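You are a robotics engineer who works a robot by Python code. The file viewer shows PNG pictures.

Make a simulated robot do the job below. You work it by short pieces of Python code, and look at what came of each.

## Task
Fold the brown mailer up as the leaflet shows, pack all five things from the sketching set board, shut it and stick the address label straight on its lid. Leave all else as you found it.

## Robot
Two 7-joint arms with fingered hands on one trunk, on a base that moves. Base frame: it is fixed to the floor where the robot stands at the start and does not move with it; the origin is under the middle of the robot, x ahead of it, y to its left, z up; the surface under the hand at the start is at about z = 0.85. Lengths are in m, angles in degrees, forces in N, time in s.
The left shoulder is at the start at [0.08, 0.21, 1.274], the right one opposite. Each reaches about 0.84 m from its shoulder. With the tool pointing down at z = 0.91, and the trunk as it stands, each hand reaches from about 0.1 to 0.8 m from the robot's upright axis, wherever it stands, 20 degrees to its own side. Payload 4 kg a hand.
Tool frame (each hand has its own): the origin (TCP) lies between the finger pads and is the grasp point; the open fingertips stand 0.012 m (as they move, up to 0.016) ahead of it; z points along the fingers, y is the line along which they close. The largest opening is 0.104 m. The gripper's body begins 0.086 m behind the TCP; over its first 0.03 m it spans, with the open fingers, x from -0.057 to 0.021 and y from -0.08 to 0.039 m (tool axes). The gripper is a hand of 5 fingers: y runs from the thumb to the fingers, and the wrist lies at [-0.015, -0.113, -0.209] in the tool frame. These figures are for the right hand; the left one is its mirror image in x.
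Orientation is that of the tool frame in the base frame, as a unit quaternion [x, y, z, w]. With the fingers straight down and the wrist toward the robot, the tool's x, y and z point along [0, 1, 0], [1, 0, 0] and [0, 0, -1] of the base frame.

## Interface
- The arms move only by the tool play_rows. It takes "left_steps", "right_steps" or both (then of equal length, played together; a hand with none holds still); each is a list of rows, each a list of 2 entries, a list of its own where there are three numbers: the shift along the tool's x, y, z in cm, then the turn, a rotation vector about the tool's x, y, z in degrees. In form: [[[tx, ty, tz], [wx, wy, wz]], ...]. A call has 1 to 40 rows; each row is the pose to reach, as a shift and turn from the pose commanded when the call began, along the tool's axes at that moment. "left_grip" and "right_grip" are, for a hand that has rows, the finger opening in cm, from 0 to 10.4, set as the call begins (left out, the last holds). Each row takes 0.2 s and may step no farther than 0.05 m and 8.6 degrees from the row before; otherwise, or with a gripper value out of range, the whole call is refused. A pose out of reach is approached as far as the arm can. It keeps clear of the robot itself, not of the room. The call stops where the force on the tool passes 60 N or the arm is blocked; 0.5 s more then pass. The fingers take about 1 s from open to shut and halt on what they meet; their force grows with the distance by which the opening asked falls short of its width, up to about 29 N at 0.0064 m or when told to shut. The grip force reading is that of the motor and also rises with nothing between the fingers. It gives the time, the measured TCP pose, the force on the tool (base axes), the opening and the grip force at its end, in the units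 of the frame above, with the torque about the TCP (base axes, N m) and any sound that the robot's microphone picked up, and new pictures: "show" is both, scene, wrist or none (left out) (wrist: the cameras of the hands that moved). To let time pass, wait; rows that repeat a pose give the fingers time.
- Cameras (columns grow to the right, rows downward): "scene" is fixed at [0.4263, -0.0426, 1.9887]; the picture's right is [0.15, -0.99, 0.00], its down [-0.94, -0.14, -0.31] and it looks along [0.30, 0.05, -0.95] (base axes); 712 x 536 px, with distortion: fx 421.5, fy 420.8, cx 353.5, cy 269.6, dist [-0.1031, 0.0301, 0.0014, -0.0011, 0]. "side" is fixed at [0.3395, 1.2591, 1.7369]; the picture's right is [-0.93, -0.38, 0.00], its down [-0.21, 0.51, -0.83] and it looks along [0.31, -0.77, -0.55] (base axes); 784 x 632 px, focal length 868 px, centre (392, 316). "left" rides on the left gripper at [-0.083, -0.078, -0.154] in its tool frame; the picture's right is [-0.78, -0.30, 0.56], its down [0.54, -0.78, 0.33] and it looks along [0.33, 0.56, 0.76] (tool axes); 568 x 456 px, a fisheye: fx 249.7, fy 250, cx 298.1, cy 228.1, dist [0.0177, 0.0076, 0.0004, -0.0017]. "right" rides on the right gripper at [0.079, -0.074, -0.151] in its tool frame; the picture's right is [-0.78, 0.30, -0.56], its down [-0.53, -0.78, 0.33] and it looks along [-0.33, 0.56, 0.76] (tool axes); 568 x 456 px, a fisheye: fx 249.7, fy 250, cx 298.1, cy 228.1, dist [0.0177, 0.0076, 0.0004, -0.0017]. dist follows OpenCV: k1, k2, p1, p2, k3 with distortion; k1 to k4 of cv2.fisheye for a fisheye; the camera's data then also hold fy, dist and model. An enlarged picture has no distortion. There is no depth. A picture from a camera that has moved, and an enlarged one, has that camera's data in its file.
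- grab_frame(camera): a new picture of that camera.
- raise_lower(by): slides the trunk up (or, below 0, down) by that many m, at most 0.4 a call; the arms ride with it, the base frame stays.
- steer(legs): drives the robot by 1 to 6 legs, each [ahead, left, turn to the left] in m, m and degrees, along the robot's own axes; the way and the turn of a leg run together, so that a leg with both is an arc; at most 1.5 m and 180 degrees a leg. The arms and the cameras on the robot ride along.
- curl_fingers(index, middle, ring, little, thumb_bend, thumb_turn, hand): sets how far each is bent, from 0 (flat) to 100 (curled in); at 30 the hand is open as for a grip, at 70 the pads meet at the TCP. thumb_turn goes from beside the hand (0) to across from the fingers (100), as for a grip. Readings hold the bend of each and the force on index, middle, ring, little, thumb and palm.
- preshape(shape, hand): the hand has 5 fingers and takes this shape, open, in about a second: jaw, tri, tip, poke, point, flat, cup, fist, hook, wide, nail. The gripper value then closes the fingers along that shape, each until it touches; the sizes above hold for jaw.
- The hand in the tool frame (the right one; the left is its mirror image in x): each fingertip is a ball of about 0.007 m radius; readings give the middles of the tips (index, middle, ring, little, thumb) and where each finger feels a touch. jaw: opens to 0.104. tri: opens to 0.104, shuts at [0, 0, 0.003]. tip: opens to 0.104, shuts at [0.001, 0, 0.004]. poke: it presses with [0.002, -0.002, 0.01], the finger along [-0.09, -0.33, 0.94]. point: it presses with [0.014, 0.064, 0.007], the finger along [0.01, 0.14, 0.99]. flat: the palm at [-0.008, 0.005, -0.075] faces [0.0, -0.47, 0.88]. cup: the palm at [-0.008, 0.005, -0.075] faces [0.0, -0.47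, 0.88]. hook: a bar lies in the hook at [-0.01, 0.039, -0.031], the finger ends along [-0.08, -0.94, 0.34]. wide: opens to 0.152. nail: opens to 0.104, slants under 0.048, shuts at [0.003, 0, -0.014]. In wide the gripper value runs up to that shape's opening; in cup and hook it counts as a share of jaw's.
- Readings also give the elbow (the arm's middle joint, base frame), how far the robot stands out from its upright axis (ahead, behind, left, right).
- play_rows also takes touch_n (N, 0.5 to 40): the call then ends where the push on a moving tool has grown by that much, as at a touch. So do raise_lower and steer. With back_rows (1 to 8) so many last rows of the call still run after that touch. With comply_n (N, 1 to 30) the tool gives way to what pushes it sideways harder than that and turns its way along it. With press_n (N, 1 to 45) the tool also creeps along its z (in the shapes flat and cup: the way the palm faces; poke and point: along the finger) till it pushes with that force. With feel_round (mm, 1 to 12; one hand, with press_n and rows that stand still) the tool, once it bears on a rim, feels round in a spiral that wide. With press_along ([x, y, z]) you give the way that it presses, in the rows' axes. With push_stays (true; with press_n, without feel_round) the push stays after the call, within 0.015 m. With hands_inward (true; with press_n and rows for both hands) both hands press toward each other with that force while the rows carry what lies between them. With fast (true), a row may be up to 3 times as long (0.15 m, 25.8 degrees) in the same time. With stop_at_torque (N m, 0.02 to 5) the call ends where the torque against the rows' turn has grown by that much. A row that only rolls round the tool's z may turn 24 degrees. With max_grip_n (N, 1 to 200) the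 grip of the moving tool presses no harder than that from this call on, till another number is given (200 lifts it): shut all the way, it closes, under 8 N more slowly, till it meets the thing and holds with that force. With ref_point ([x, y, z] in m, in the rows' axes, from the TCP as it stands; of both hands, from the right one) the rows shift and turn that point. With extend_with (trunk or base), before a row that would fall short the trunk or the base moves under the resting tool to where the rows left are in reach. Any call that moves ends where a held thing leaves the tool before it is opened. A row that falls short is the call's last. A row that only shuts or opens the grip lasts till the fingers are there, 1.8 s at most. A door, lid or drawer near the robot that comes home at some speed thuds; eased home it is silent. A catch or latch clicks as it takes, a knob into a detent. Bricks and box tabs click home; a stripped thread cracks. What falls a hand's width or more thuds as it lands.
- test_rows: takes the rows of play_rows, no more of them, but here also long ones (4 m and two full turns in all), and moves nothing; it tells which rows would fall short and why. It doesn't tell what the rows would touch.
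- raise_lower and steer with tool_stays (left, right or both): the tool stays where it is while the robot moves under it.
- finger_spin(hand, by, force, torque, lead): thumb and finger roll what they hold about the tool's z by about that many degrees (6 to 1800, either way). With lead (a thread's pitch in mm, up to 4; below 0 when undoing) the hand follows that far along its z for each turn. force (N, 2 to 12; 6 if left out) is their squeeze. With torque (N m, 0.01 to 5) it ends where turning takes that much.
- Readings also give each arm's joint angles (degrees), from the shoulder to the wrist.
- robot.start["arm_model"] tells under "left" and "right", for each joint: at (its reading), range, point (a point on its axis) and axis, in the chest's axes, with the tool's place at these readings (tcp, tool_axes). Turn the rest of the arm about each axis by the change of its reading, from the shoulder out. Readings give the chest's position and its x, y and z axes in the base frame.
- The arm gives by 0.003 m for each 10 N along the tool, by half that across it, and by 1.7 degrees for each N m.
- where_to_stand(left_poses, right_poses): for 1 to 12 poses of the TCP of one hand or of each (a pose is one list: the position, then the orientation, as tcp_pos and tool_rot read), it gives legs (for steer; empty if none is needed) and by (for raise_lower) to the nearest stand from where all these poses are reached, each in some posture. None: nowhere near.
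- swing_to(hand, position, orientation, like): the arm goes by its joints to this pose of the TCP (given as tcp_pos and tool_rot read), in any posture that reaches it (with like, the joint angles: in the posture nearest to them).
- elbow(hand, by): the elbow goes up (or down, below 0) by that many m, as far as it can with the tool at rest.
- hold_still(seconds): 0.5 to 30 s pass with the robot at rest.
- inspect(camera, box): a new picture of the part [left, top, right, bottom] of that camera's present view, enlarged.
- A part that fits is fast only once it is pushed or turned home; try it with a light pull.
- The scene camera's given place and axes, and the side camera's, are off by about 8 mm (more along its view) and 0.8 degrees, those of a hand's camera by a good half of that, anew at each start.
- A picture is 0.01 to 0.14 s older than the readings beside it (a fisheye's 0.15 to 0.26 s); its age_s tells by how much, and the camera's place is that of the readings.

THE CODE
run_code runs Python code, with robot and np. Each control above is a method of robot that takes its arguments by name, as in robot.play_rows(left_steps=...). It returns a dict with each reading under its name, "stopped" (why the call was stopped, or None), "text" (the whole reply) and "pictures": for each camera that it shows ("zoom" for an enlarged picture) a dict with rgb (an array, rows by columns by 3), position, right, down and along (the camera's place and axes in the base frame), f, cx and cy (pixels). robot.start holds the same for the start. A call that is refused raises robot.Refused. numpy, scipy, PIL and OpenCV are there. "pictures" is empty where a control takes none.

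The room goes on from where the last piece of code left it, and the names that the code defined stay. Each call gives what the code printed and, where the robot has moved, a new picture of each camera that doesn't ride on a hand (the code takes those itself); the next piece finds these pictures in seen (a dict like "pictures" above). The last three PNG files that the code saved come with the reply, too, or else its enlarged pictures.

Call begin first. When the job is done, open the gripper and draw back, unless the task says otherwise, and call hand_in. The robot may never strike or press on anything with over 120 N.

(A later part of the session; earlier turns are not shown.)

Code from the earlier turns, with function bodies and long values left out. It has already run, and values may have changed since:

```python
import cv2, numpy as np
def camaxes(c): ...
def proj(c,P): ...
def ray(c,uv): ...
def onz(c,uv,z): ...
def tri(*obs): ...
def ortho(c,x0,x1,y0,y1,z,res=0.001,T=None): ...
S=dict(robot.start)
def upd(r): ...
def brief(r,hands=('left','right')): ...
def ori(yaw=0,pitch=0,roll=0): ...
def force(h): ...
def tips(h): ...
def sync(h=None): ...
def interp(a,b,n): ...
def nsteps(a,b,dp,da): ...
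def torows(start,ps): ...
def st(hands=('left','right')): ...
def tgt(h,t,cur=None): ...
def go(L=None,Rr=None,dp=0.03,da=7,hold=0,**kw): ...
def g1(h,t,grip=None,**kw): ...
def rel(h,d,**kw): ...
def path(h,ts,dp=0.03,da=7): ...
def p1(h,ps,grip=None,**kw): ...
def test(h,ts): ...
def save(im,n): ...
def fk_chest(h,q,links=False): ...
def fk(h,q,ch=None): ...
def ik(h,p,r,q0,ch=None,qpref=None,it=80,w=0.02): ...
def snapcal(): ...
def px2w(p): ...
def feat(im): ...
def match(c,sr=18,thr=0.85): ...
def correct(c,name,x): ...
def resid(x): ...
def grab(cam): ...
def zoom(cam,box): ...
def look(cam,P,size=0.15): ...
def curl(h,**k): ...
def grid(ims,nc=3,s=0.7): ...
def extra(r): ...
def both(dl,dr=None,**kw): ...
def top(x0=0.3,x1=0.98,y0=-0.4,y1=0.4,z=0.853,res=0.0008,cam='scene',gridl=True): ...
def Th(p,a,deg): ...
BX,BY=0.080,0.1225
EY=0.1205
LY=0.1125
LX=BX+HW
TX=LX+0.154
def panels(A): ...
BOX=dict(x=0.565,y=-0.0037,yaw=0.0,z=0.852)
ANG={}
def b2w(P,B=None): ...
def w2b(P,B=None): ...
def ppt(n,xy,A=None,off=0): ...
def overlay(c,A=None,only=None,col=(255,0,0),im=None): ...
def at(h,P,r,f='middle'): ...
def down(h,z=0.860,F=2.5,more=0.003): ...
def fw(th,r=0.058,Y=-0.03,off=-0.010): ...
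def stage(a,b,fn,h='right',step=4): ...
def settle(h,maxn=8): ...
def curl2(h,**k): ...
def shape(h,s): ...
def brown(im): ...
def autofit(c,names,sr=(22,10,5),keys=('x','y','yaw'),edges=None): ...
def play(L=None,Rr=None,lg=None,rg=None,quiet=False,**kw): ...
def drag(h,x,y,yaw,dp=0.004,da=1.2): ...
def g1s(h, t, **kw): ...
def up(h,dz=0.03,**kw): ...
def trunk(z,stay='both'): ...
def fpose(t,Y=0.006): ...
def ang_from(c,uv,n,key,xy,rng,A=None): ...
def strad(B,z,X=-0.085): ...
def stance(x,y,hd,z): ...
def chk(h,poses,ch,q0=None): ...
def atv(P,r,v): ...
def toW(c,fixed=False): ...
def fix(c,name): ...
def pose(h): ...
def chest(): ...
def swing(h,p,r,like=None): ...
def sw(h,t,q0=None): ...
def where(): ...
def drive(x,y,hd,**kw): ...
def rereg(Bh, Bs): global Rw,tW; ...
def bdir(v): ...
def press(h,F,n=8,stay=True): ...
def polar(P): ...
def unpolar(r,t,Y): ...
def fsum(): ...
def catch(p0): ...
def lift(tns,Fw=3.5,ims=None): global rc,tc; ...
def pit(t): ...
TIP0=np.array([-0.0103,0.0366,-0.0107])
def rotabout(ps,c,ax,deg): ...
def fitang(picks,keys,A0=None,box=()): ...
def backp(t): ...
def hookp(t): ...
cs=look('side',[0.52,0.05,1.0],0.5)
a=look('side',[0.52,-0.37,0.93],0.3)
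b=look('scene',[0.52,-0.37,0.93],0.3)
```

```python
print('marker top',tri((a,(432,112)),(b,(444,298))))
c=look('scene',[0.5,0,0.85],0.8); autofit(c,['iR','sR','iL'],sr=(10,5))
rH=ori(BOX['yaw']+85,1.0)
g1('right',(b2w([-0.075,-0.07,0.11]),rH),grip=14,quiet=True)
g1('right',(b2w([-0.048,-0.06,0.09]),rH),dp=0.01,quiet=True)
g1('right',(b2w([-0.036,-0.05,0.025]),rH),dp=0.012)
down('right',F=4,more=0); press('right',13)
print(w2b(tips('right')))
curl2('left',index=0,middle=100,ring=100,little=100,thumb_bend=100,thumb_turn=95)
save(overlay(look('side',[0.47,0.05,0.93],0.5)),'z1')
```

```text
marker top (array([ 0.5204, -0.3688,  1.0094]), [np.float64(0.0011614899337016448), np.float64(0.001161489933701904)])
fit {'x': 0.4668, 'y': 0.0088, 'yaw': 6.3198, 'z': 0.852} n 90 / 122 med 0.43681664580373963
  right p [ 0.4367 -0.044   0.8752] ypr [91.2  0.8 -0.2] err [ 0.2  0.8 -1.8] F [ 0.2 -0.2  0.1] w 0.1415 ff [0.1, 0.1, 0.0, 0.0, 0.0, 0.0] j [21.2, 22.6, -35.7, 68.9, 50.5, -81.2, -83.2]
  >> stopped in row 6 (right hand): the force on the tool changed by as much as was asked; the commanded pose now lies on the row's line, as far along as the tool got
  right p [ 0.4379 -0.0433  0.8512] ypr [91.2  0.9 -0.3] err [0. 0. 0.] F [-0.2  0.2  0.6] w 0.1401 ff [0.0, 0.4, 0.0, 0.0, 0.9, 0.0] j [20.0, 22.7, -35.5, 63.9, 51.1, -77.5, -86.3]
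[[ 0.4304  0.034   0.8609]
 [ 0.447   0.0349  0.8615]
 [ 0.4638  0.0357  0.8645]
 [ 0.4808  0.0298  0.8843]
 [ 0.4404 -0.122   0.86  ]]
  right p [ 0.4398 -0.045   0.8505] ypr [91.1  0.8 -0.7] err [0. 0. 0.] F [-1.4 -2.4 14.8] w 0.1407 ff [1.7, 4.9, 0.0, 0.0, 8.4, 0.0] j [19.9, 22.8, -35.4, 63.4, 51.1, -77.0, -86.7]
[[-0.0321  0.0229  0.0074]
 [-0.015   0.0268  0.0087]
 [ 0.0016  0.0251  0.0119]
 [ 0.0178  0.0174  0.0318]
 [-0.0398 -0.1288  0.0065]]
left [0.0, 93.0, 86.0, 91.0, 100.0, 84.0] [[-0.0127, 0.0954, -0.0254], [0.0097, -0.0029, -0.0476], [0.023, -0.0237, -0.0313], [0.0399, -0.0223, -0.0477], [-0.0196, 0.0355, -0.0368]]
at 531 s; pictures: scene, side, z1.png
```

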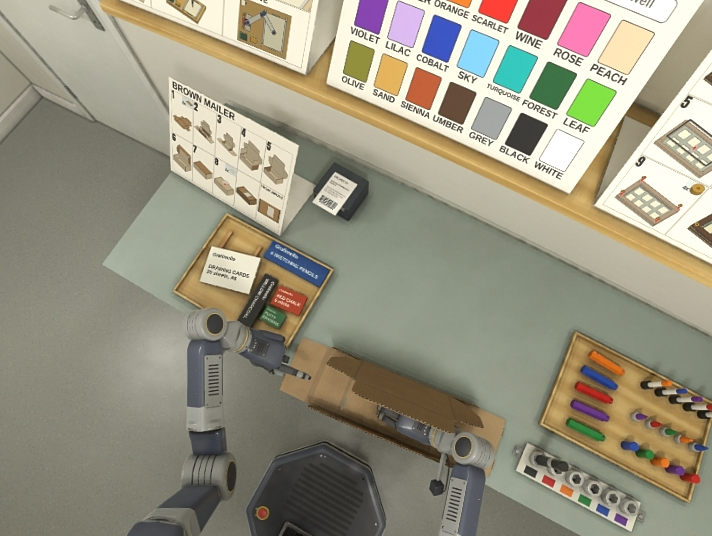

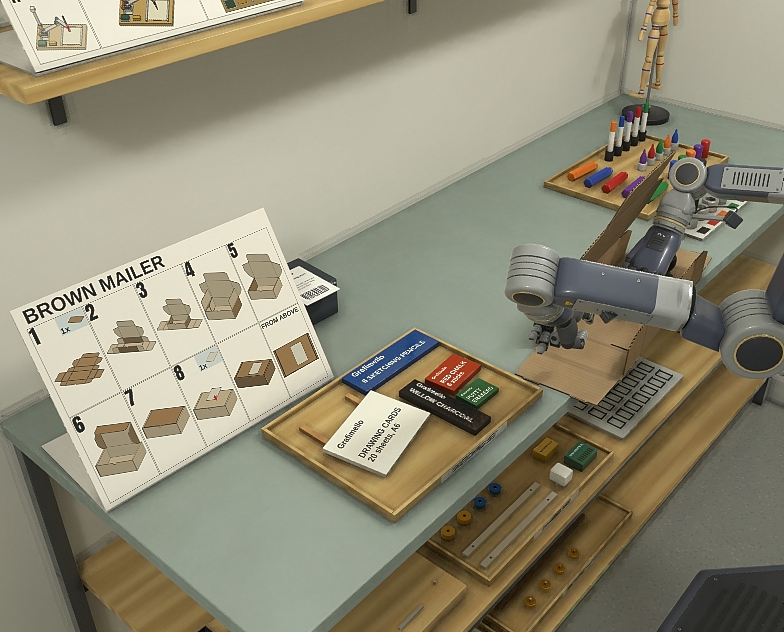

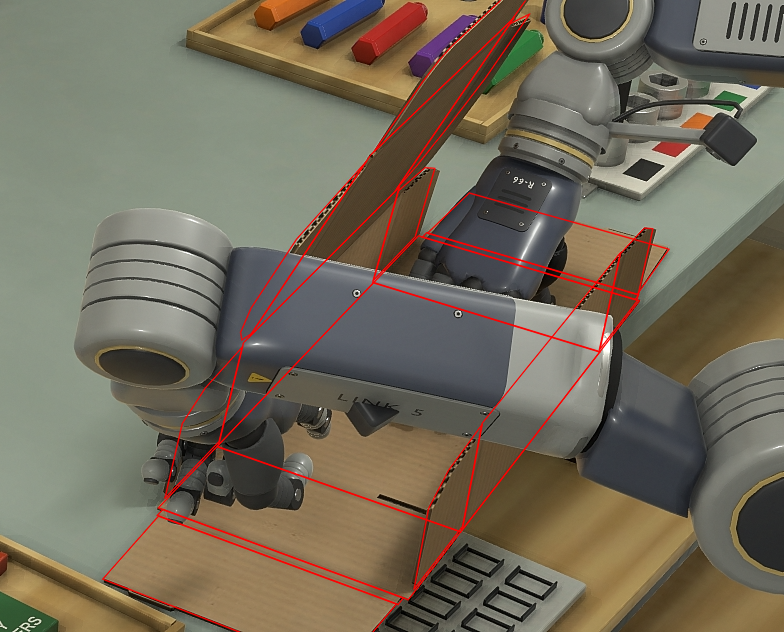

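```python
def earp(h,k,t,r=0.056,z=0.020,off=-0.010,pitch=-15):
    s=1 if h=='left' else -1; n='L' if s>0 else 'R'; sx=1 if k=='b' else -1
    A={'f':90,'b':90,'e'+k+n:t}
    P=ppt('e'+k+n,(sx*(BX+z),s*(EY+r)),A,off)
    yaw=np.interp(t,[0,60,135],[-85,-65,-45]) if k=='b' else np.interp(t,[0,60,135],[-75,-85,-100])
    return at(h,P,ori(BOX['yaw']+s*yaw,pitch),'index')
for k in'bf':
    print(k,[w2b(earp('left',k,t)[0]+earp('left',k,t)[1].apply(S['left_fingertips'][0])) for t in(-8,90,130)])
    test('left',[earp('left',k,t) for t in(-10,30,60,90,130)])
    for o in chk('left',[earp('left',k,t) for t in(-10,60,130)],chest(),S['left_joint angles']): print(*o)
```

```text
b [array([0.0977, 0.1746, 0.02  ]), array([0.024 , 0.1305, 0.02  ]), array([0.0307, 0.0922, 0.02  ])]
every row is in reach
left fingertips at the last pose, as now bent (base frame): [[0.495, -0.06, 0.872], [0.468, 0.028, 0.92], [0.466, 0.057, 0.909], [0.484, 0.059, 0.926], [0.46, -0.017, 0.899]]
0.0 33.0 [ 16.  43.  -9.  39.  28. -82. -92.] [0.25 0.3  1.13]
0.0 30.0 [ 20.  18. -11.  75.  24. -85. -68.] [0.13 0.27 1.07]
0.0 39.0 [ 11.   8. -16.  86.  15. -76. -36.] [0.09 0.25 1.06]
f [array([-0.0977,  0.1746,  0.02  ]), array([-0.024 ,  0.1305,  0.02  ]), array([-0.0307,  0.0922,  0.02  ])]
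every row is in reach
left fingertips at the last pose, as now bent (base frame): [[0.435, -0.047, 0.872], [0.489, 0.028, 0.92], [0.51, 0.047, 0.909], [0.523, 0.033, 0.926], [0.448, 0.006, 0.899]]
0.0 22.0 [ 18.  -3.   1.  97.  22. -93. -86.] [0.04 0.23 1.06]
0.0 22.0 [ 21.  14. -10.  80.  24. -93. -88.] [0.12 0.26 1.06]
0.0 25.0 [ 19.  24. -27.  69.  32. -90. -87.] [0.16 0.28 1.08]
at 531 s; pictures: scene, side
```

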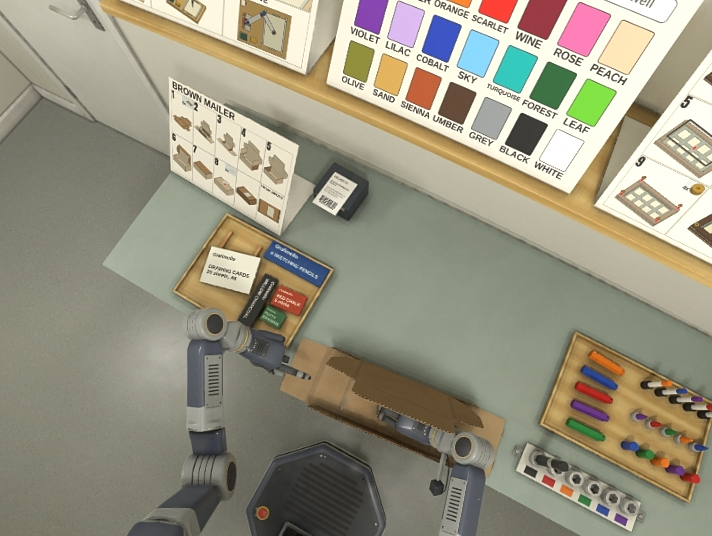

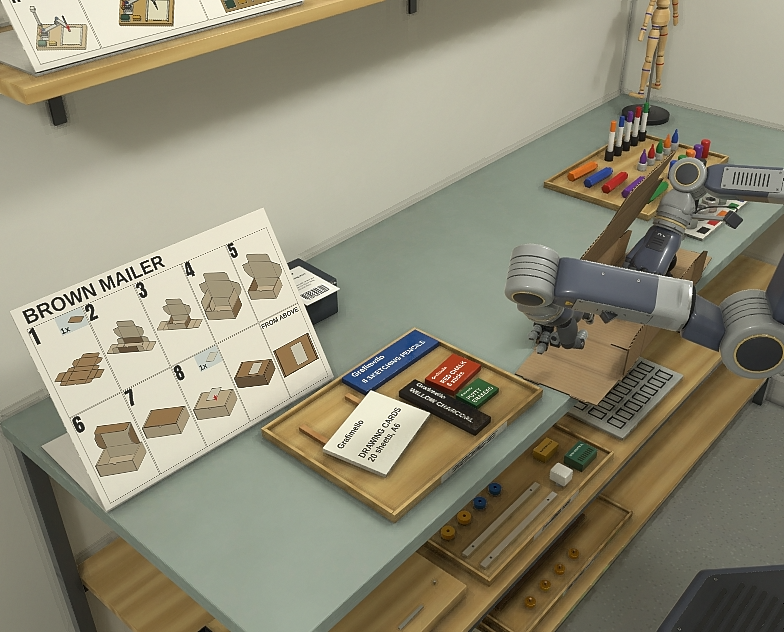

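```python
def bpt(h,P,yaw,pitch,f='index'): return at(h,b2w(P),ori(BOX['yaw']+yaw,pitch),f)
p1('left',path('left',[bpt('left',[0.02,0.235,0.08],-85,-15),bpt('left',[0.10,0.23,0.05],-85,-15),earp('left','b',-10)],dp=0.02))
fn=lambda t:earp('left','b',t)
ims=[]
for a,b in((-10,30),(30,70),(70,105),(105,132)):
    stage(a,b,fn,'left',step=5)
    ims.append(overlay(look('scene',[0.49,0.12,0.9],0.3),dict(ANG,ebL=b),only=['ebL','base','efL']))
stage(132,70,fn,'left',step=6)
ims.append(overlay(look('scene',[0.49,0.12,0.9],0.3),dict(ANG,ebL=90),only=['ebL','base','efL']))
save(grid(ims,3),'z1'); save(overlay(grab('right'),dict(ANG,ebL=90),only=['ebL','base','efL']),'z2')
```

```text
left p [0.5395 0.2916 0.875 ] ypr [-78.6 -15.   -0.1] err [-0.2 -0.3  2.8] F [-0.5  0.   0.1] w 0.0462 ff [0.1, 0.0, 0.1, 0.0, 0.0, 0.1] j [13.6, 42.2, -1.7, 40.5, 23.3, -83.6, -93.9]
30 F [-0.3 -0.   1.1] ff [0.6, 0.0, 0.0, 0.0, 0.0, 0.0] other [-1.5 -0.1 11.6] err [-0.8 -0.   1. ]
70 F [ 0.3  1.  -0.2] ff [0.9, 0.0, 0.0, 0.0, 0.1, 0.0] other [-0.7 -1.3 12.4] err [-0.7  0.2  1.2]
105 F [-1.2  1.5 -0.1] ff [0.9, 0.0, 0.0, 0.1, 0.0, 0.0] other [-1.7 -0.8 12.5] err [0.1 0.2 1.8]
132 F [-0.6  0.3  0.6] ff [1.0, 0.0, 0.1, 0.0, 0.0, 0.0] other [-0.5 -0.9 13.5] err [-1.  -0.5  2.8]
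70 F [-1.  -0.1 -0.1] ff [0.0, 0.0, 0.1, 0.0, 0.0, 0.0] other [-0.9 -1.6 13.6] err [0.3 1.  1.7]
at 548 s; pictures: scene, side, z1.png, z2.png
```

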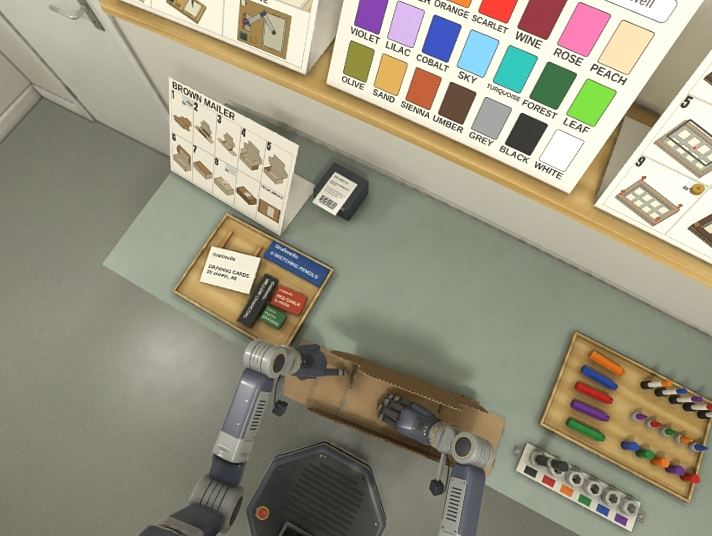

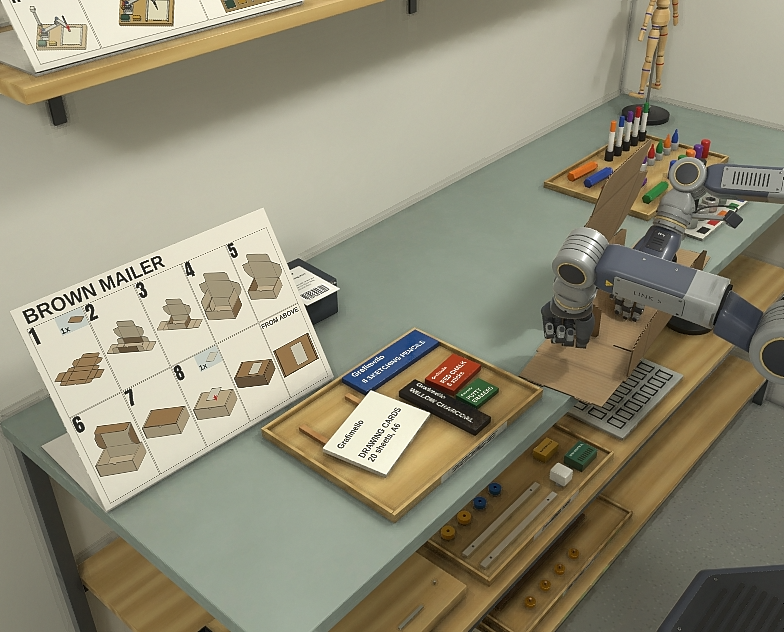

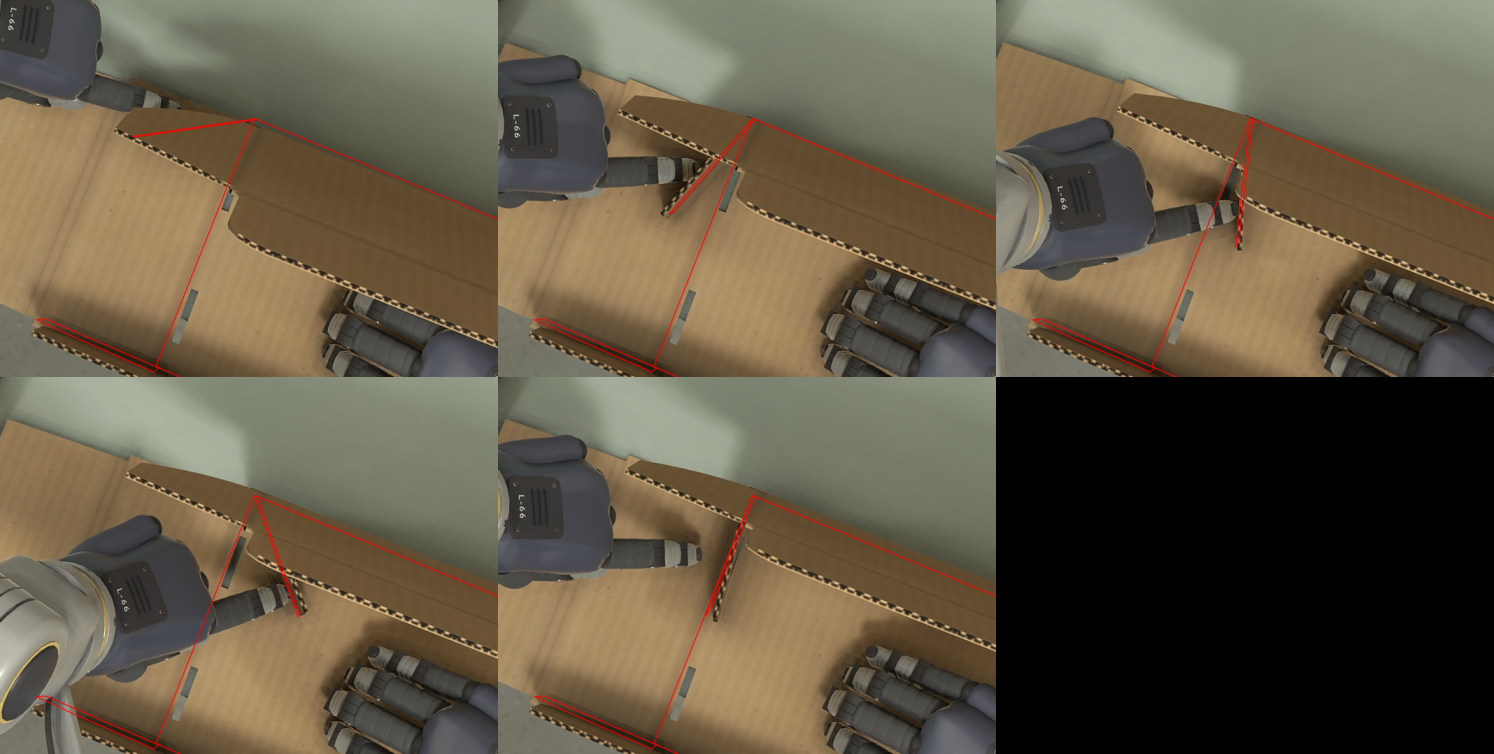

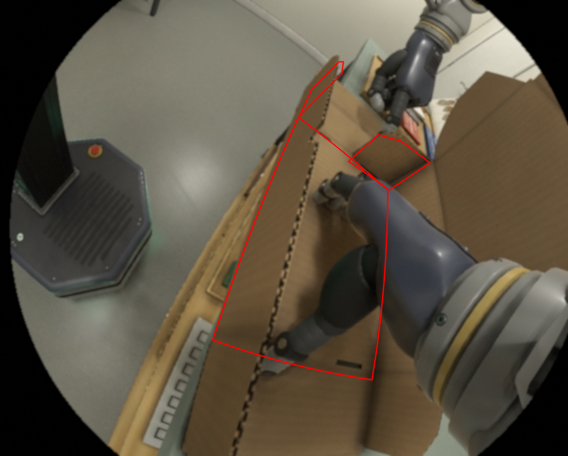

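```python
ANG.update(ebL=93,b=89,l=14,f=86)
p1('left',path('left',[bpt('left',[0.0,0.23,0.04],-75,-15),bpt('left',[-0.105,0.23,0.035],-75,-15),earp('left','f',-12)],dp=0.02))
fn=lambda t:earp('left','f',t)
ims=[]
for a,b in((-12,60),(60,131)):
    stage(a,b,fn,'left',step=5)
    ims.append(overlay(look('scene',[0.45,0.12,0.9],0.3),dict(ANG,efL=b),only=['ebL','base','efL','f']))
stage(131,70,fn,'left',step=6)
g1('left',bpt('left',[-0.02,0.24,0.07],-85,-10),quiet=True)
ANG.update(efL=92)
ims.append(overlay(look('scene',[0.45,0.12,0.9],0.3),only=['ebL','base','efL','f']))
save(grid(ims,3),'z1'); save(overlay(grab('left')),'z2')
```

```text
left p [0.3217 0.2657 0.8731] ypr [-68.3 -15.3   0.1] err [ 1.  -0.8  0.2] F [-0.8 -0.7  0.3] w 0.0463 ff [0.1, 0.1, 0.0, 0.0, 0.0, 0.1] j [18.9, -3.4, -0.4, 97.8, 21.7, -92.8, -85.6]
60 F [-0.3 -0.2  0.4] ff [0.9, 0.0, 0.0, 0.0, 0.0, 0.1] other [-0.  -0.5 14.1] err [-0.2  0.9  0.9]
131 F [ 0.8  0.6 -0.1] ff [1.0, 0.1, 0.0, 0.0, 0.0, 0.0] other [-1.4 -1.3 11.8] err [-0.1  0.7 -0.5]
70 F [ 0.1 -0.2  0.5] ff [0.0, 0.0, 0.0, 0.0, 0.0, 0.1] other [-0.  -1.5 12.8] err [-0.7 -0.3  2.1]
at 564 s; pictures: scene, side, z1.png, z2.png
```

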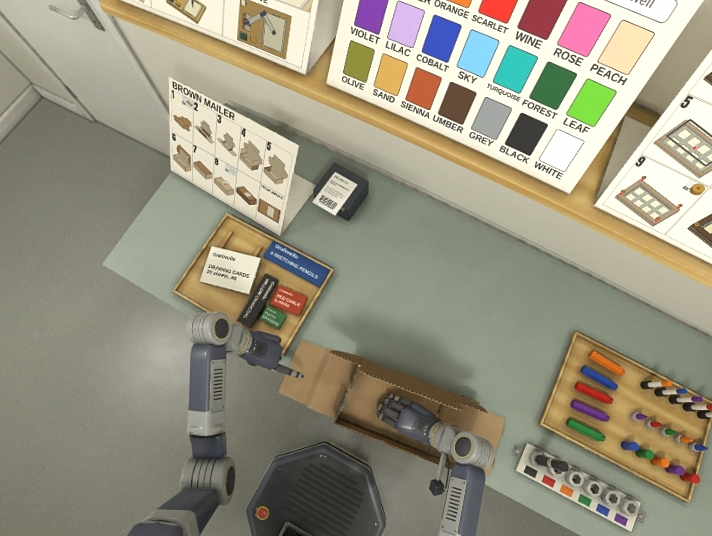

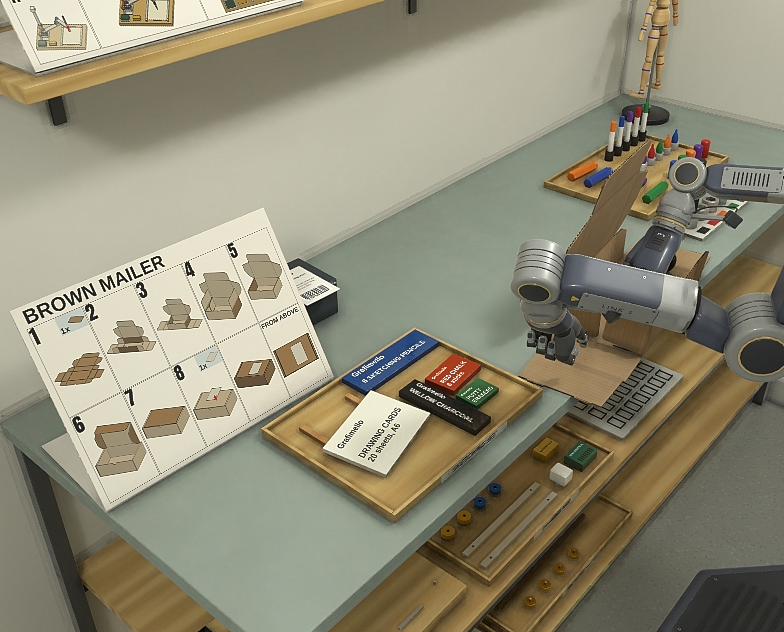

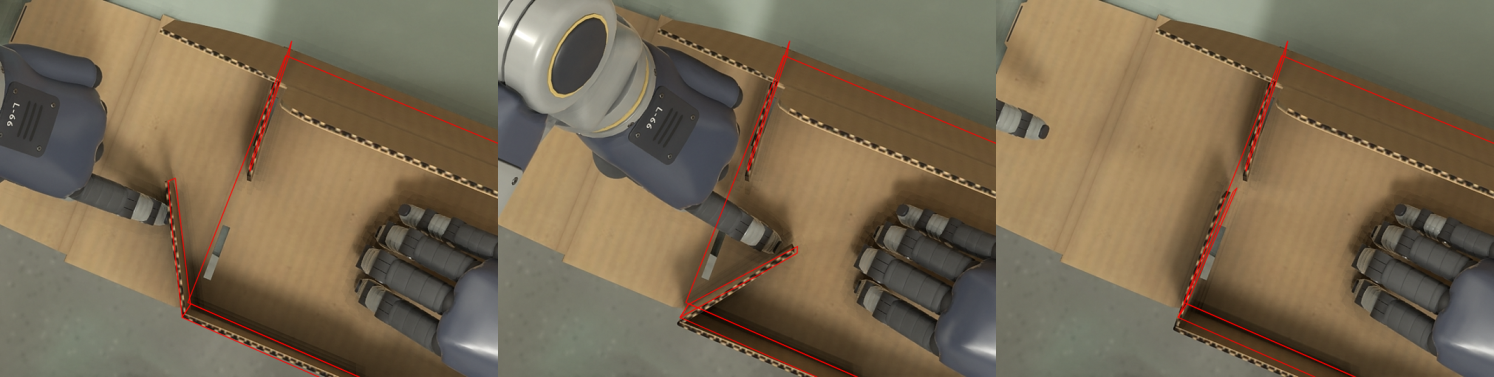

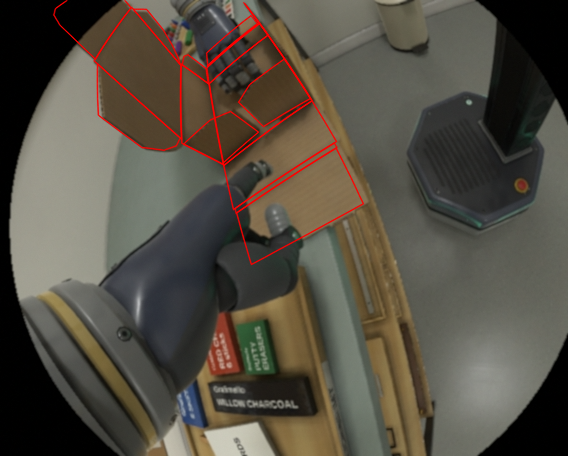

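```python
g1('left',fn(75),dp=0.02,quiet=True)
stage(75,137,fn,'left',step=5); stage(137,75,fn,'left',step=6)
g1('left',bpt('left',[-0.03,0.24,0.12],-85,-5),quiet=True)
# right hand out
up('right',0.02,hold=2)
g1('right',(b2w([-0.048,-0.06,0.09]),ori(BOX['yaw']+85,1)),dp=0.012,quiet=True)
g1('right',(b2w([-0.075,-0.08,0.115]),ori(BOX['yaw']+85,1)),dp=0.012,quiet=True)
g1('right',(b2w([-0.12,-0.22,0.14]),ori(BOX['yaw']+75,5)),quiet=True)
shape('left','wide')
curl2('right',index=0,middle=100,ring=100,little=100)
curl2('right',thumb_bend=100,thumb_turn=95)
c=look('scene',[0.48,0,0.88],0.7); autofit(c,['iR','sR','iL','sL'],sr=(10,5))
ANG.update(efL=93,f=84); save(overlay(c),'z1'); save(overlay(look('side',[0.47,0.05,0.95],0.5)),'z2')
```

```text
137 F [ 1.   1.  -0.1] ff [0.8, 0.0, 0.0, 0.0, 0.0, 0.0] other [-0.4 -0.7 11.3] err [ 0.8 -0.5  0.7]
75 F [ 0.7 -0.4 -0.2] ff [0.0, 0.0, 0.0, 0.0, 0.0, 0.0] other [-0.1 -1.3 11.7] err [-0.3  0.1  1. ]
  >> stopped in row 3 (right hand): the held thing left the tool; the commanded pose is now the measured one
left [14.0, 16.0, 13.0, 0.0, 0.0, 100.0] [[-0.006, 0.0814, -0.0135], [0.0106, 0.083, -0.0129], [0.0263, 0.0838, -0.0166], [0.0459, 0.0781, -0.038], [0.0003, -0.0832, -0.0154]]
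right [0.0, 100.0, 100.0, 100.0, 0.0, 100.0] [[0.0127, 0.0958, -0.0249], [-0.0095, -0.008, -0.0583], [-0.025, -0.0103, -0.0633], [-0.0359, -0.0087, -0.0665], [0.0004, -0.0774, -0.0091]]
right [0.0, 100.0, 100.0, 100.0, 100.0, 91.0] [[0.0127, 0.0958, -0.0249], [-0.0095, -0.008, -0.0583], [-0.025, -0.0103, -0.0633], [-0.0359, -0.0087, -0.0665], [0.0133, 0.0364, -0.0342]]
fit {'x': 0.4642, 'y': 0.0097, 'yaw': 7.4081, 'z': 0.852} n 107 / 148 med 0.6045280593436393
at 592 s; pictures: scene, side, z1.png, z2.png
```

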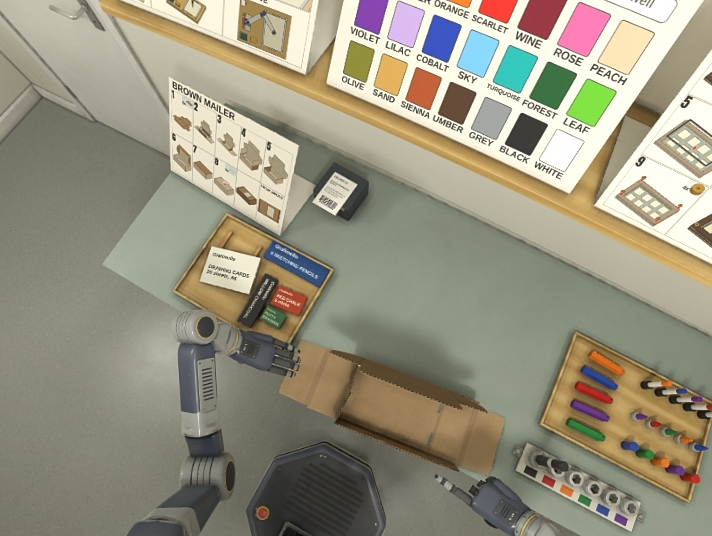

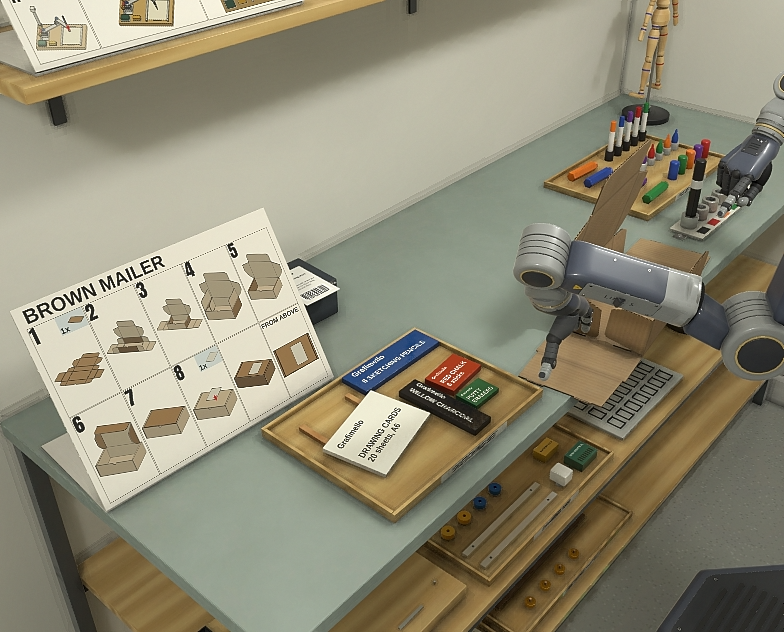

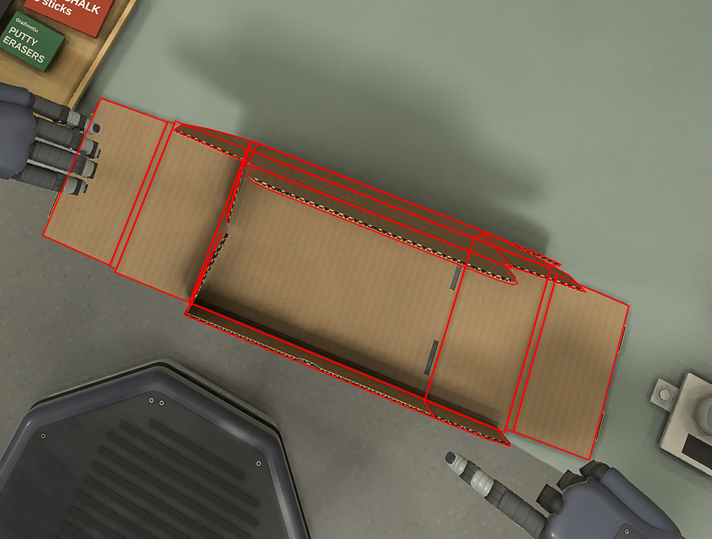

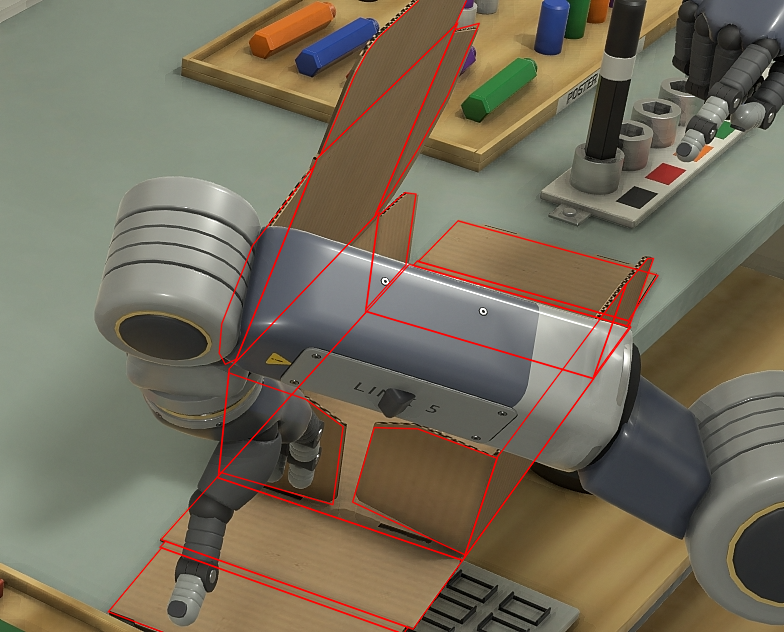

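```python
def handpts(h,ps):
    s=1 if h=='right' else -1
    L=[([0.079*s,-0.074,-0.151],0.025),([0.04*s,-0.08,-0.155],0.015),([-0.015*s,-0.113,-0.209],0.055),([-0.015*s,-0.075,-0.155],0.042),([-0.015*s,-0.03,-0.11],0.04),([-0.015*s,0.015,-0.08],0.04)]
    L+=[(t,0.012) for t in S[h+'_fingertips']]
    return [(ps[0]+ps[1].apply(p),r) for p,r in L]
def marker_clear(ps):
    d=[]
    for q in ps:
        for p,r in handpts('right',q): d.append(np.linalg.norm(p-[0.5204,-0.3688,np.clip(p[2],0.85,1.0)])-r-0.013)
    return round(min(d),3)
rH=ori(BOX['yaw']-87,1.0)
g1('left',(b2w([-0.05,0.10,0.115]),rH),grip=11,quiet=True)
g1('left',(b2w([-0.035,0.028,0.105]),rH),dp=0.02,quiet=True)
g1('left',(b2w([-0.025,0.028,0.03]),rH),dp=0.012,quiet=True)
down('left',F=4,more=0); press('left',13)
print(w2b(tips('left')))
fn=lambda t:earp('right','b',t)
ps=path('right',[bpt('right',[-0.08,-0.205,0.11],80,-10),bpt('right',[0.10,-0.205,0.09],85,-15),fn(-10)],dp=0.02)
print(marker_clear(ps),marker_clear([fn(t) for t in range(-10,135,5)]),marker_clear([earp('right','f',t) for t in range(-12,135,5)]))
test('right',ps[::3]+[fn(t) for t in(30,60,90,133)])
```

```text
>> stopped in row 5 (left hand): the force on the tool changed by as much as was asked; the commanded pose now lies on the row's line, as far along as the tool got
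  left p [0.4352 0.0352 0.8618] ypr [-79.9   0.9   0.2] err [0. 0. 0.] F [ 0.1 -0.6  0.3] w 0.1124 ff [0.0, 0.1, 0.0, 0.1, 0.1, 0.0] j [-6.3, 17.1, -10.1, 69.7, 38.7, -71.5, -71.3]
[[ 0.44   -0.0257  0.8616]
 [ 0.457  -0.0242  0.8607]
 [ 0.4726 -0.0216  0.8637]
 [ 0.4881 -0.0159  0.8835]
 [ 0.425   0.096   0.8604]]
  left p [0.436  0.0333 0.8598] ypr [-79.8   1.6   0.5] err [0. 0. 0.] F [-1.  -0.  12.8] w 0.1075 ff [0.5, 7.1, 0.0, 0.0, 5.3, 0.1] j [-6.3, 17.1, -10.0, 69.1, 39.3, -70.7, -72.2]
[[-0.0286 -0.0299  0.0065]
 [-0.0108 -0.0348  0.0075]
 [ 0.0051 -0.0341  0.0105]
 [ 0.021  -0.0302  0.0304]
 [-0.0288  0.0899  0.0065]]
0.041 0.04 0.047
right hand would fall short: row 7 (row 7: joint 4 at its end (1 is at the shoulder); short by 0.058 m and 0.0 degrees; another posture of the arm reaches the last pose; with extend_with the robot looks for a place from which the rows are in reach)
right fingertips at the last pose, as now bent (base frame): [[0.456, -0.235, 0.874], [0.393, -0.304, 0.932], [0.4, -0.317, 0.938], [0.407, -0.325, 0.941], [0.409, -0.265, 0.898]]
at 602 s; pictures: scene, side
```

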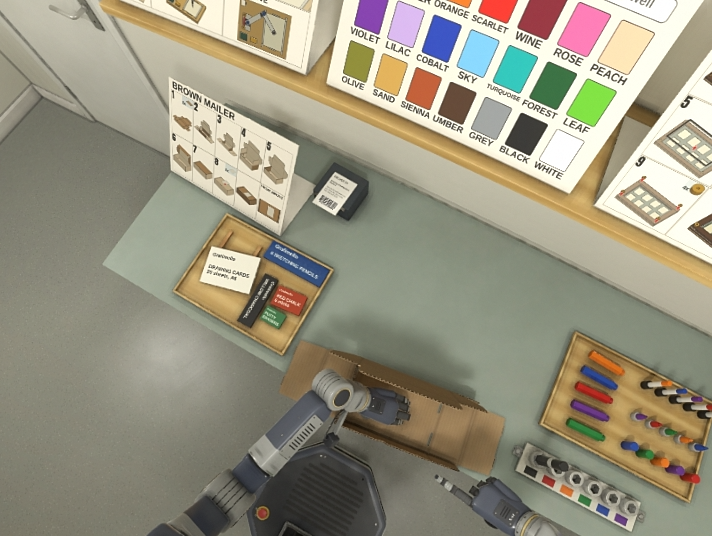

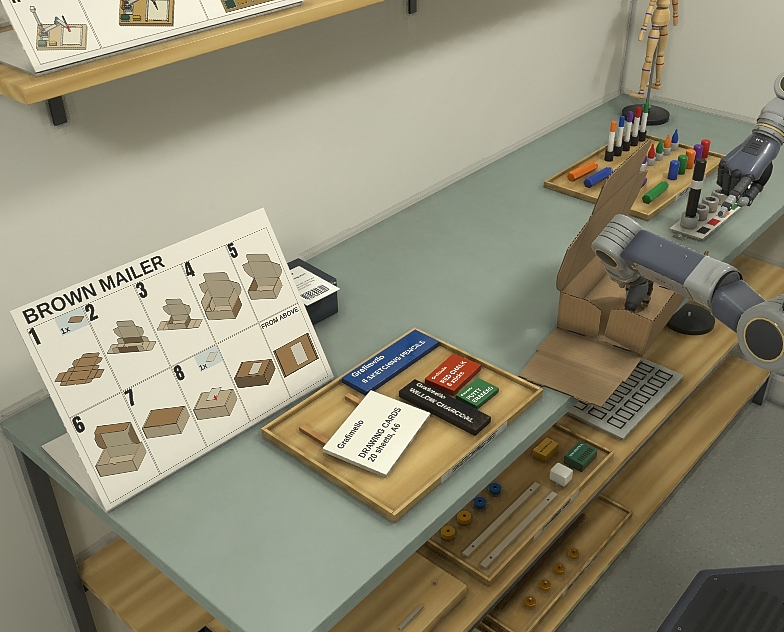

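```python
trunk(1.32); press('left',13)
def earp(h,k,t,r=0.056,z=0.020,off=-0.010,pitch=-15):
    s=1 if h=='left' else -1; n='L' if s>0 else 'R'; sx=1 if k=='b' else -1
    P=ppt('e'+k+n,(sx*(BX+z),s*(EY+r)),{'f':88,'b':89,'e'+k+n:t},off)
    yaw=np.interp(t,[0,60,135],[-70,-62,-45]) if k=='b' else np.interp(t,[0,60,135],[-75,-85,-100])
    return at(h,P,ori(BOX['yaw']+s*yaw,pitch),'index')
ps=path('right',[bpt('right',[-0.08,-0.205,0.11],70,-10),bpt('right',[0.105,-0.205,0.09],70,-15),fn(-17)],dp=0.02)
print(marker_clear(ps),marker_clear([fn(t) for t in range(-17,135,5)]))
r=test('right',ps[::3]+[fn(t) for t in(-17,30,60,90,133)])
if 'every row' in r['text']:
    p1('right',ps)
    ims=[]
    for a,b in((-17,30),(30,80),(80,132)):
        stage(a,b,fn,'right',step=5)
        ims.append(overlay(look('scene',[0.51,-0.12,0.9],0.3),dict(ANG,ebR=b),only=['ebR','base','efR']))
    stage(132,70,fn,'right',step=6); ANG['ebR']=93
    ims.append(overlay(look('scene',[0.51,-0.12,0.9],0.3),only=['ebR','base','efR']))
    save(grid(ims,2),'z1'); save(overlay(grab('left')),'z2')
```

```text
chest [-0.0003, 0.0319, 1.3225]
  left p [0.4361 0.0333 0.8598] ypr [-80.    1.6   0.5] err [0. 0. 0.] F [-0.7  2.4 11.6] w 0.1073 ff [0.4, 7.6, 0.1, 0.0, 4.7, 0.1] j [-5.9, 17.6, -10.1, 76.1, 38.1, -76.6, -67.5]
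0.041 0.037
every row is in reach
right fingertips at the last pose, as now bent (base frame): [[0.456, -0.236, 0.873], [0.393, -0.305, 0.932], [0.4, -0.318, 0.937], [0.408, -0.326, 0.941], [0.41, -0.266, 0.897]]
  right p [ 0.5817 -0.2448  0.8732] ypr [ 77.1 -15.1   0. ] err [-0.8  0.9  0.9] F [ 0.3  0.2 -0.1] w 0.0461 ff [0.0, 0.0, 0.1, 0.1, 0.0, 0.0] j [24.4, 57.1, -45.0, 29.3, 59.4, -76.8, -85.6]
30 F [-0.2 -1.  -0.1] ff [1.1, 0.0, 0.0, 0.0, 0.0, 0.0] other [-1.2  1.4 12.4] err [ 0.2 -0.5  2.3]
80 F [-0.1 -1.  -0.3] ff [0.7, 0.1, 0.0, 0.0, 0.0, 0.0] other [ 0.   1.7 12.5] err [-1.3  1.8  1.3]
132 F [0.1 0.1 0.2] ff [0.3, 0.0, 0.0, 0.0, 0.1, 0.0] other [ 0.4  0.8 12.5] err [-0.2  0.9  0.7]
70 F [ 0.6  0.2 -0.1] ff [0.0, 0.0, 0.0, 0.0, 0.0, 0.1] other [-0.9  0.  12.9] err [-0.7  0.5 -0.5]
at 622 s; pictures: scene, side, z1.png, z2.png
```

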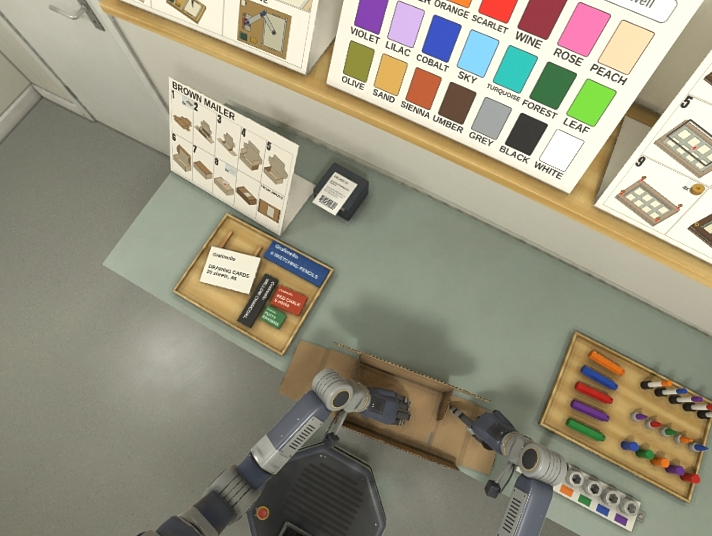

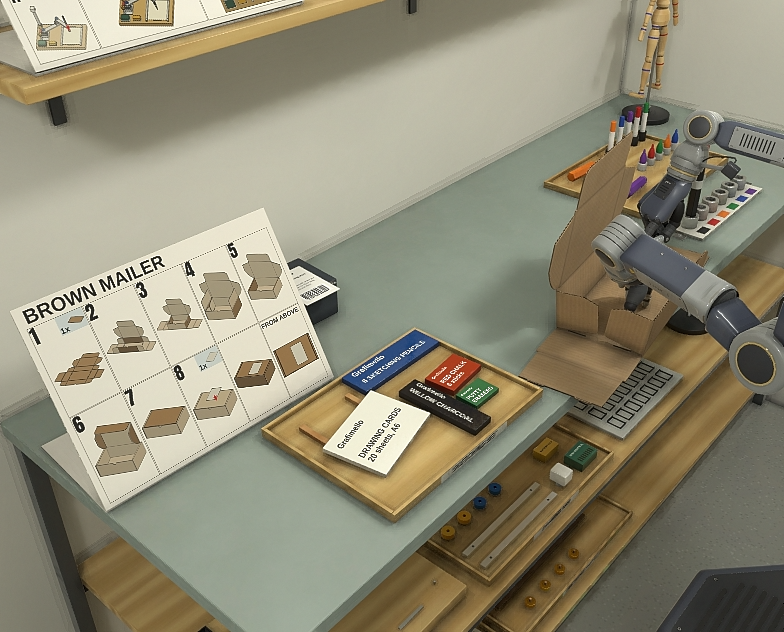

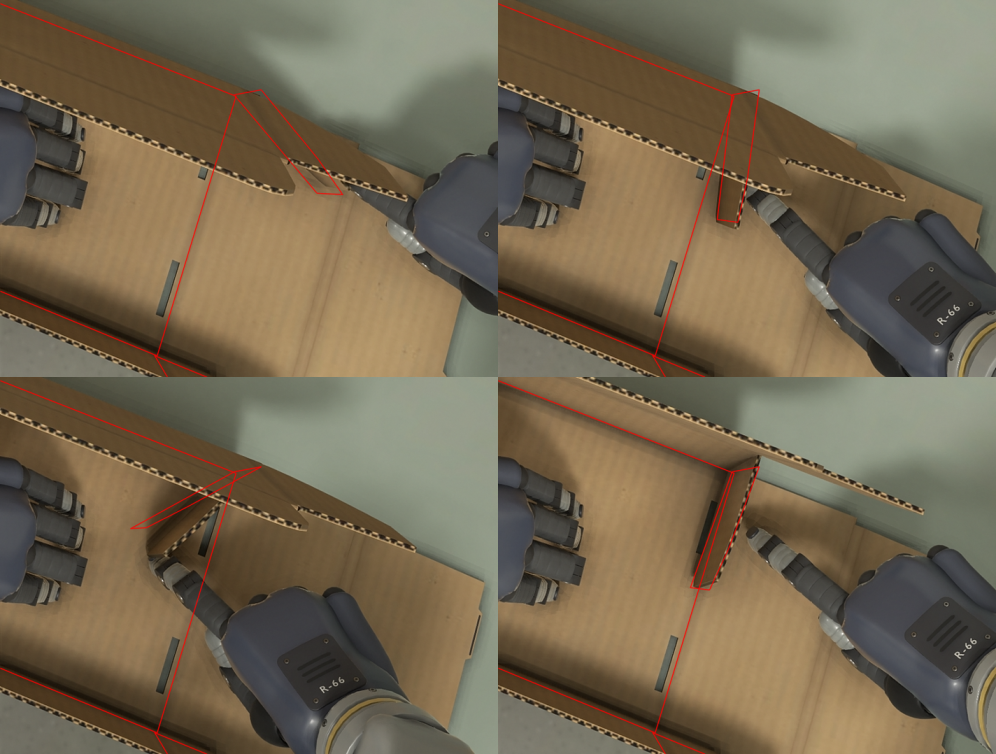

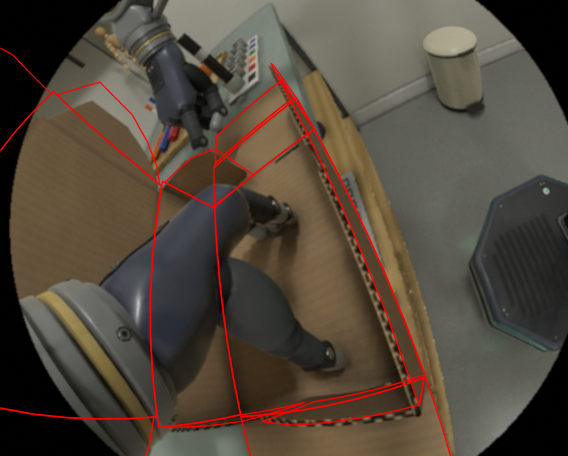

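```python
def marks(c,pts,im=None,col=(0,255,255),r=3):
    im=(c['rgb'] if im is None else im).copy()
    for p in np.atleast_2d(pts):
        u,v=proj(c,p); cv2.circle(im,(int(round(u)),int(round(v))),r,col,1,cv2.LINE_AA)
    return im
c=look('scene',[0.49,-0.05,0.9],0.4); save(marks(c,np.vstack([tips('right'),tips('left')]),overlay(c)),'z1')
c=look('side',[0.5,-0.1,0.95],0.4); save(marks(c,np.vstack([tips('right'),tips('left')]),overlay(c)),'z2')
print(w2b(tips('right')),S['right_fingertips'])
```

```text
[[ 0.0429 -0.1418  0.0262]
 [ 0.015  -0.2321  0.0854]
 [ 0.0279 -0.2408  0.0908]
 [ 0.0385 -0.2443  0.0935]
 [ 0.014  -0.1889  0.0507]] [[0.0123, 0.0961, -0.0248], [-0.0095, -0.008, -0.0583], [-0.025, -0.0103, -0.0633], [-0.0359, -0.0087, -0.0665], [0.0133, 0.0364, -0.0342]]
at 622 s; pictures: z1.png, z2.png
```

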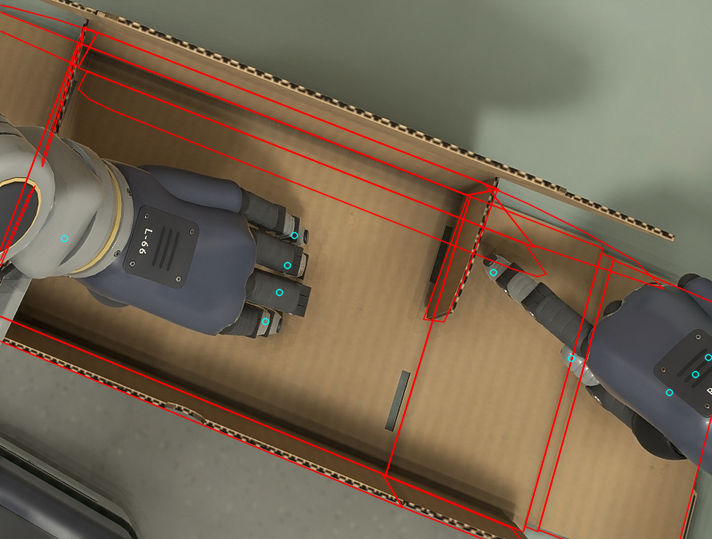

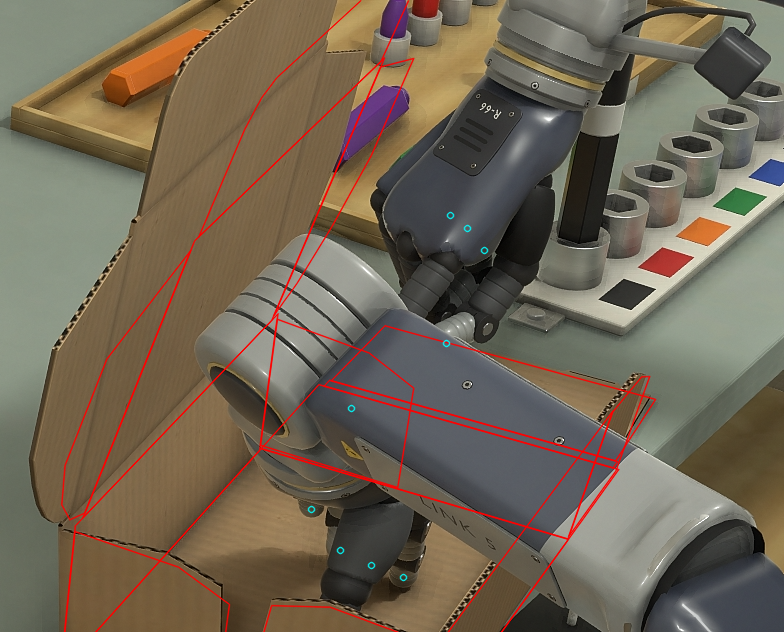

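```python
IDX={'left':np.array([-0.0125,0.0957,-0.025]),'right':np.array([0.0125,0.0957,-0.025])}
def bpt(h,P,yaw,pitch,f=None,roll=0): return at(h,b2w(P),ori(BOX['yaw']+yaw,pitch,roll),IDX[h] if f is None else f)
def earp(h,k,t,r=0.054,z=0.020,off=-0.010,pitch=-15):
    s=1 if h=='left' else -1; n='L' if s>0 else 'R'; sx=1 if k=='b' else -1
    P=ppt('e'+k+n,(sx*(BX+z),s*(EY+r)),{'f':85,'b':87,'e'+k+n:t},off)
    yaw=np.interp(t,[0,60,135],[-70,-62,-45]) if k=='b' else np.interp(t,[0,60,135],[-75,-85,-100])
    return at(h,P,ori(BOX['yaw']+s*yaw,pitch),IDX[h])
ANG.update(b=87,l=7,ebR=92)
fn=lambda t:earp('right','f',t)
ps=path('right',[bpt('right',[0.02,-0.18,0.09],65,-15),bpt('right',[-0.105,-0.21,0.095],75,-15),fn(-12)],dp=0.02)
print(marker_clear(ps),marker_clear([fn(t) for t in range(-12,137,5)]))
r=test('right',ps[::3]+[fn(t) for t in(-12,30,60,90,136)])
if 'every row' in r['text']:
    p1('right',ps)
    ims=[]
    for a,b in((-12,40),(40,90),(90,135)):
        stage(a,b,fn,'right',step=5); print(S['right_fingertips'][0])
        ims.append(overlay(look('scene',[0.44,-0.12,0.9],0.3),dict(ANG,efR=b),only=['ebR','base','efR']))
    stage(135,70,fn,'right',step=6); ANG['efR']=92
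    ims.append(overlay(look('scene',[0.44,-0.12,0.9],0.3),only=['ebR','base','efR']))
    save(grid(ims,2),'z1')
```

```text
0.061 0.051
every row is in reach
right fingertips at the last pose, as now bent (base frame): [[0.388, -0.22, 0.875], [0.407, -0.312, 0.935], [0.422, -0.314, 0.94], [0.433, -0.312, 0.944], [0.385, -0.276, 0.9]]
  right p [ 0.381  -0.2716  0.8709] ypr [ 82.3 -15.   -0. ] err [-2.8  1.4  0.2] F [ 0.4 -0.7 -0.3] w 0.046 ff [0.0, 0.0, 0.0, 0.0, 0.1, 0.0] j [67.4, 24.5, -58.4, 85.5, 43.1, -97.9, -87.4]
40 F [-1.3 -0.6 -0.2] ff [0.5, 0.1, 0.0, 0.0, 0.0, 0.0] other [-0.6  1.6 12.8] err [-1.5  0.6  1.8]
[0.0104, 0.0888, -0.0168]
90 F [-1.  -0.7  0.6] ff [0.8, 0.0, 0.1, 0.1, 0.0, 0.1] other [-0.   1.7 12. ] err [-0.4  1.6  1.4]
[0.0102, 0.0958, -0.0243]
135 F [0.8 0.1 0. ] ff [1.0, 0.0, 0.0, 0.0, 0.0, 0.0] other [-1.  2. 12.] err [-1.3  0.6  0.8]
[0.007, 0.1031, -0.034]
70 F [-0.1 -0.1  0. ] ff [0.0, 0.0, 0.0, 0.0, 0.1, 0.1] other [-0.7  1.5 11.2] err [-1.4  0.2  1.6]
at 638 s; pictures: scene, side, z1.png
```

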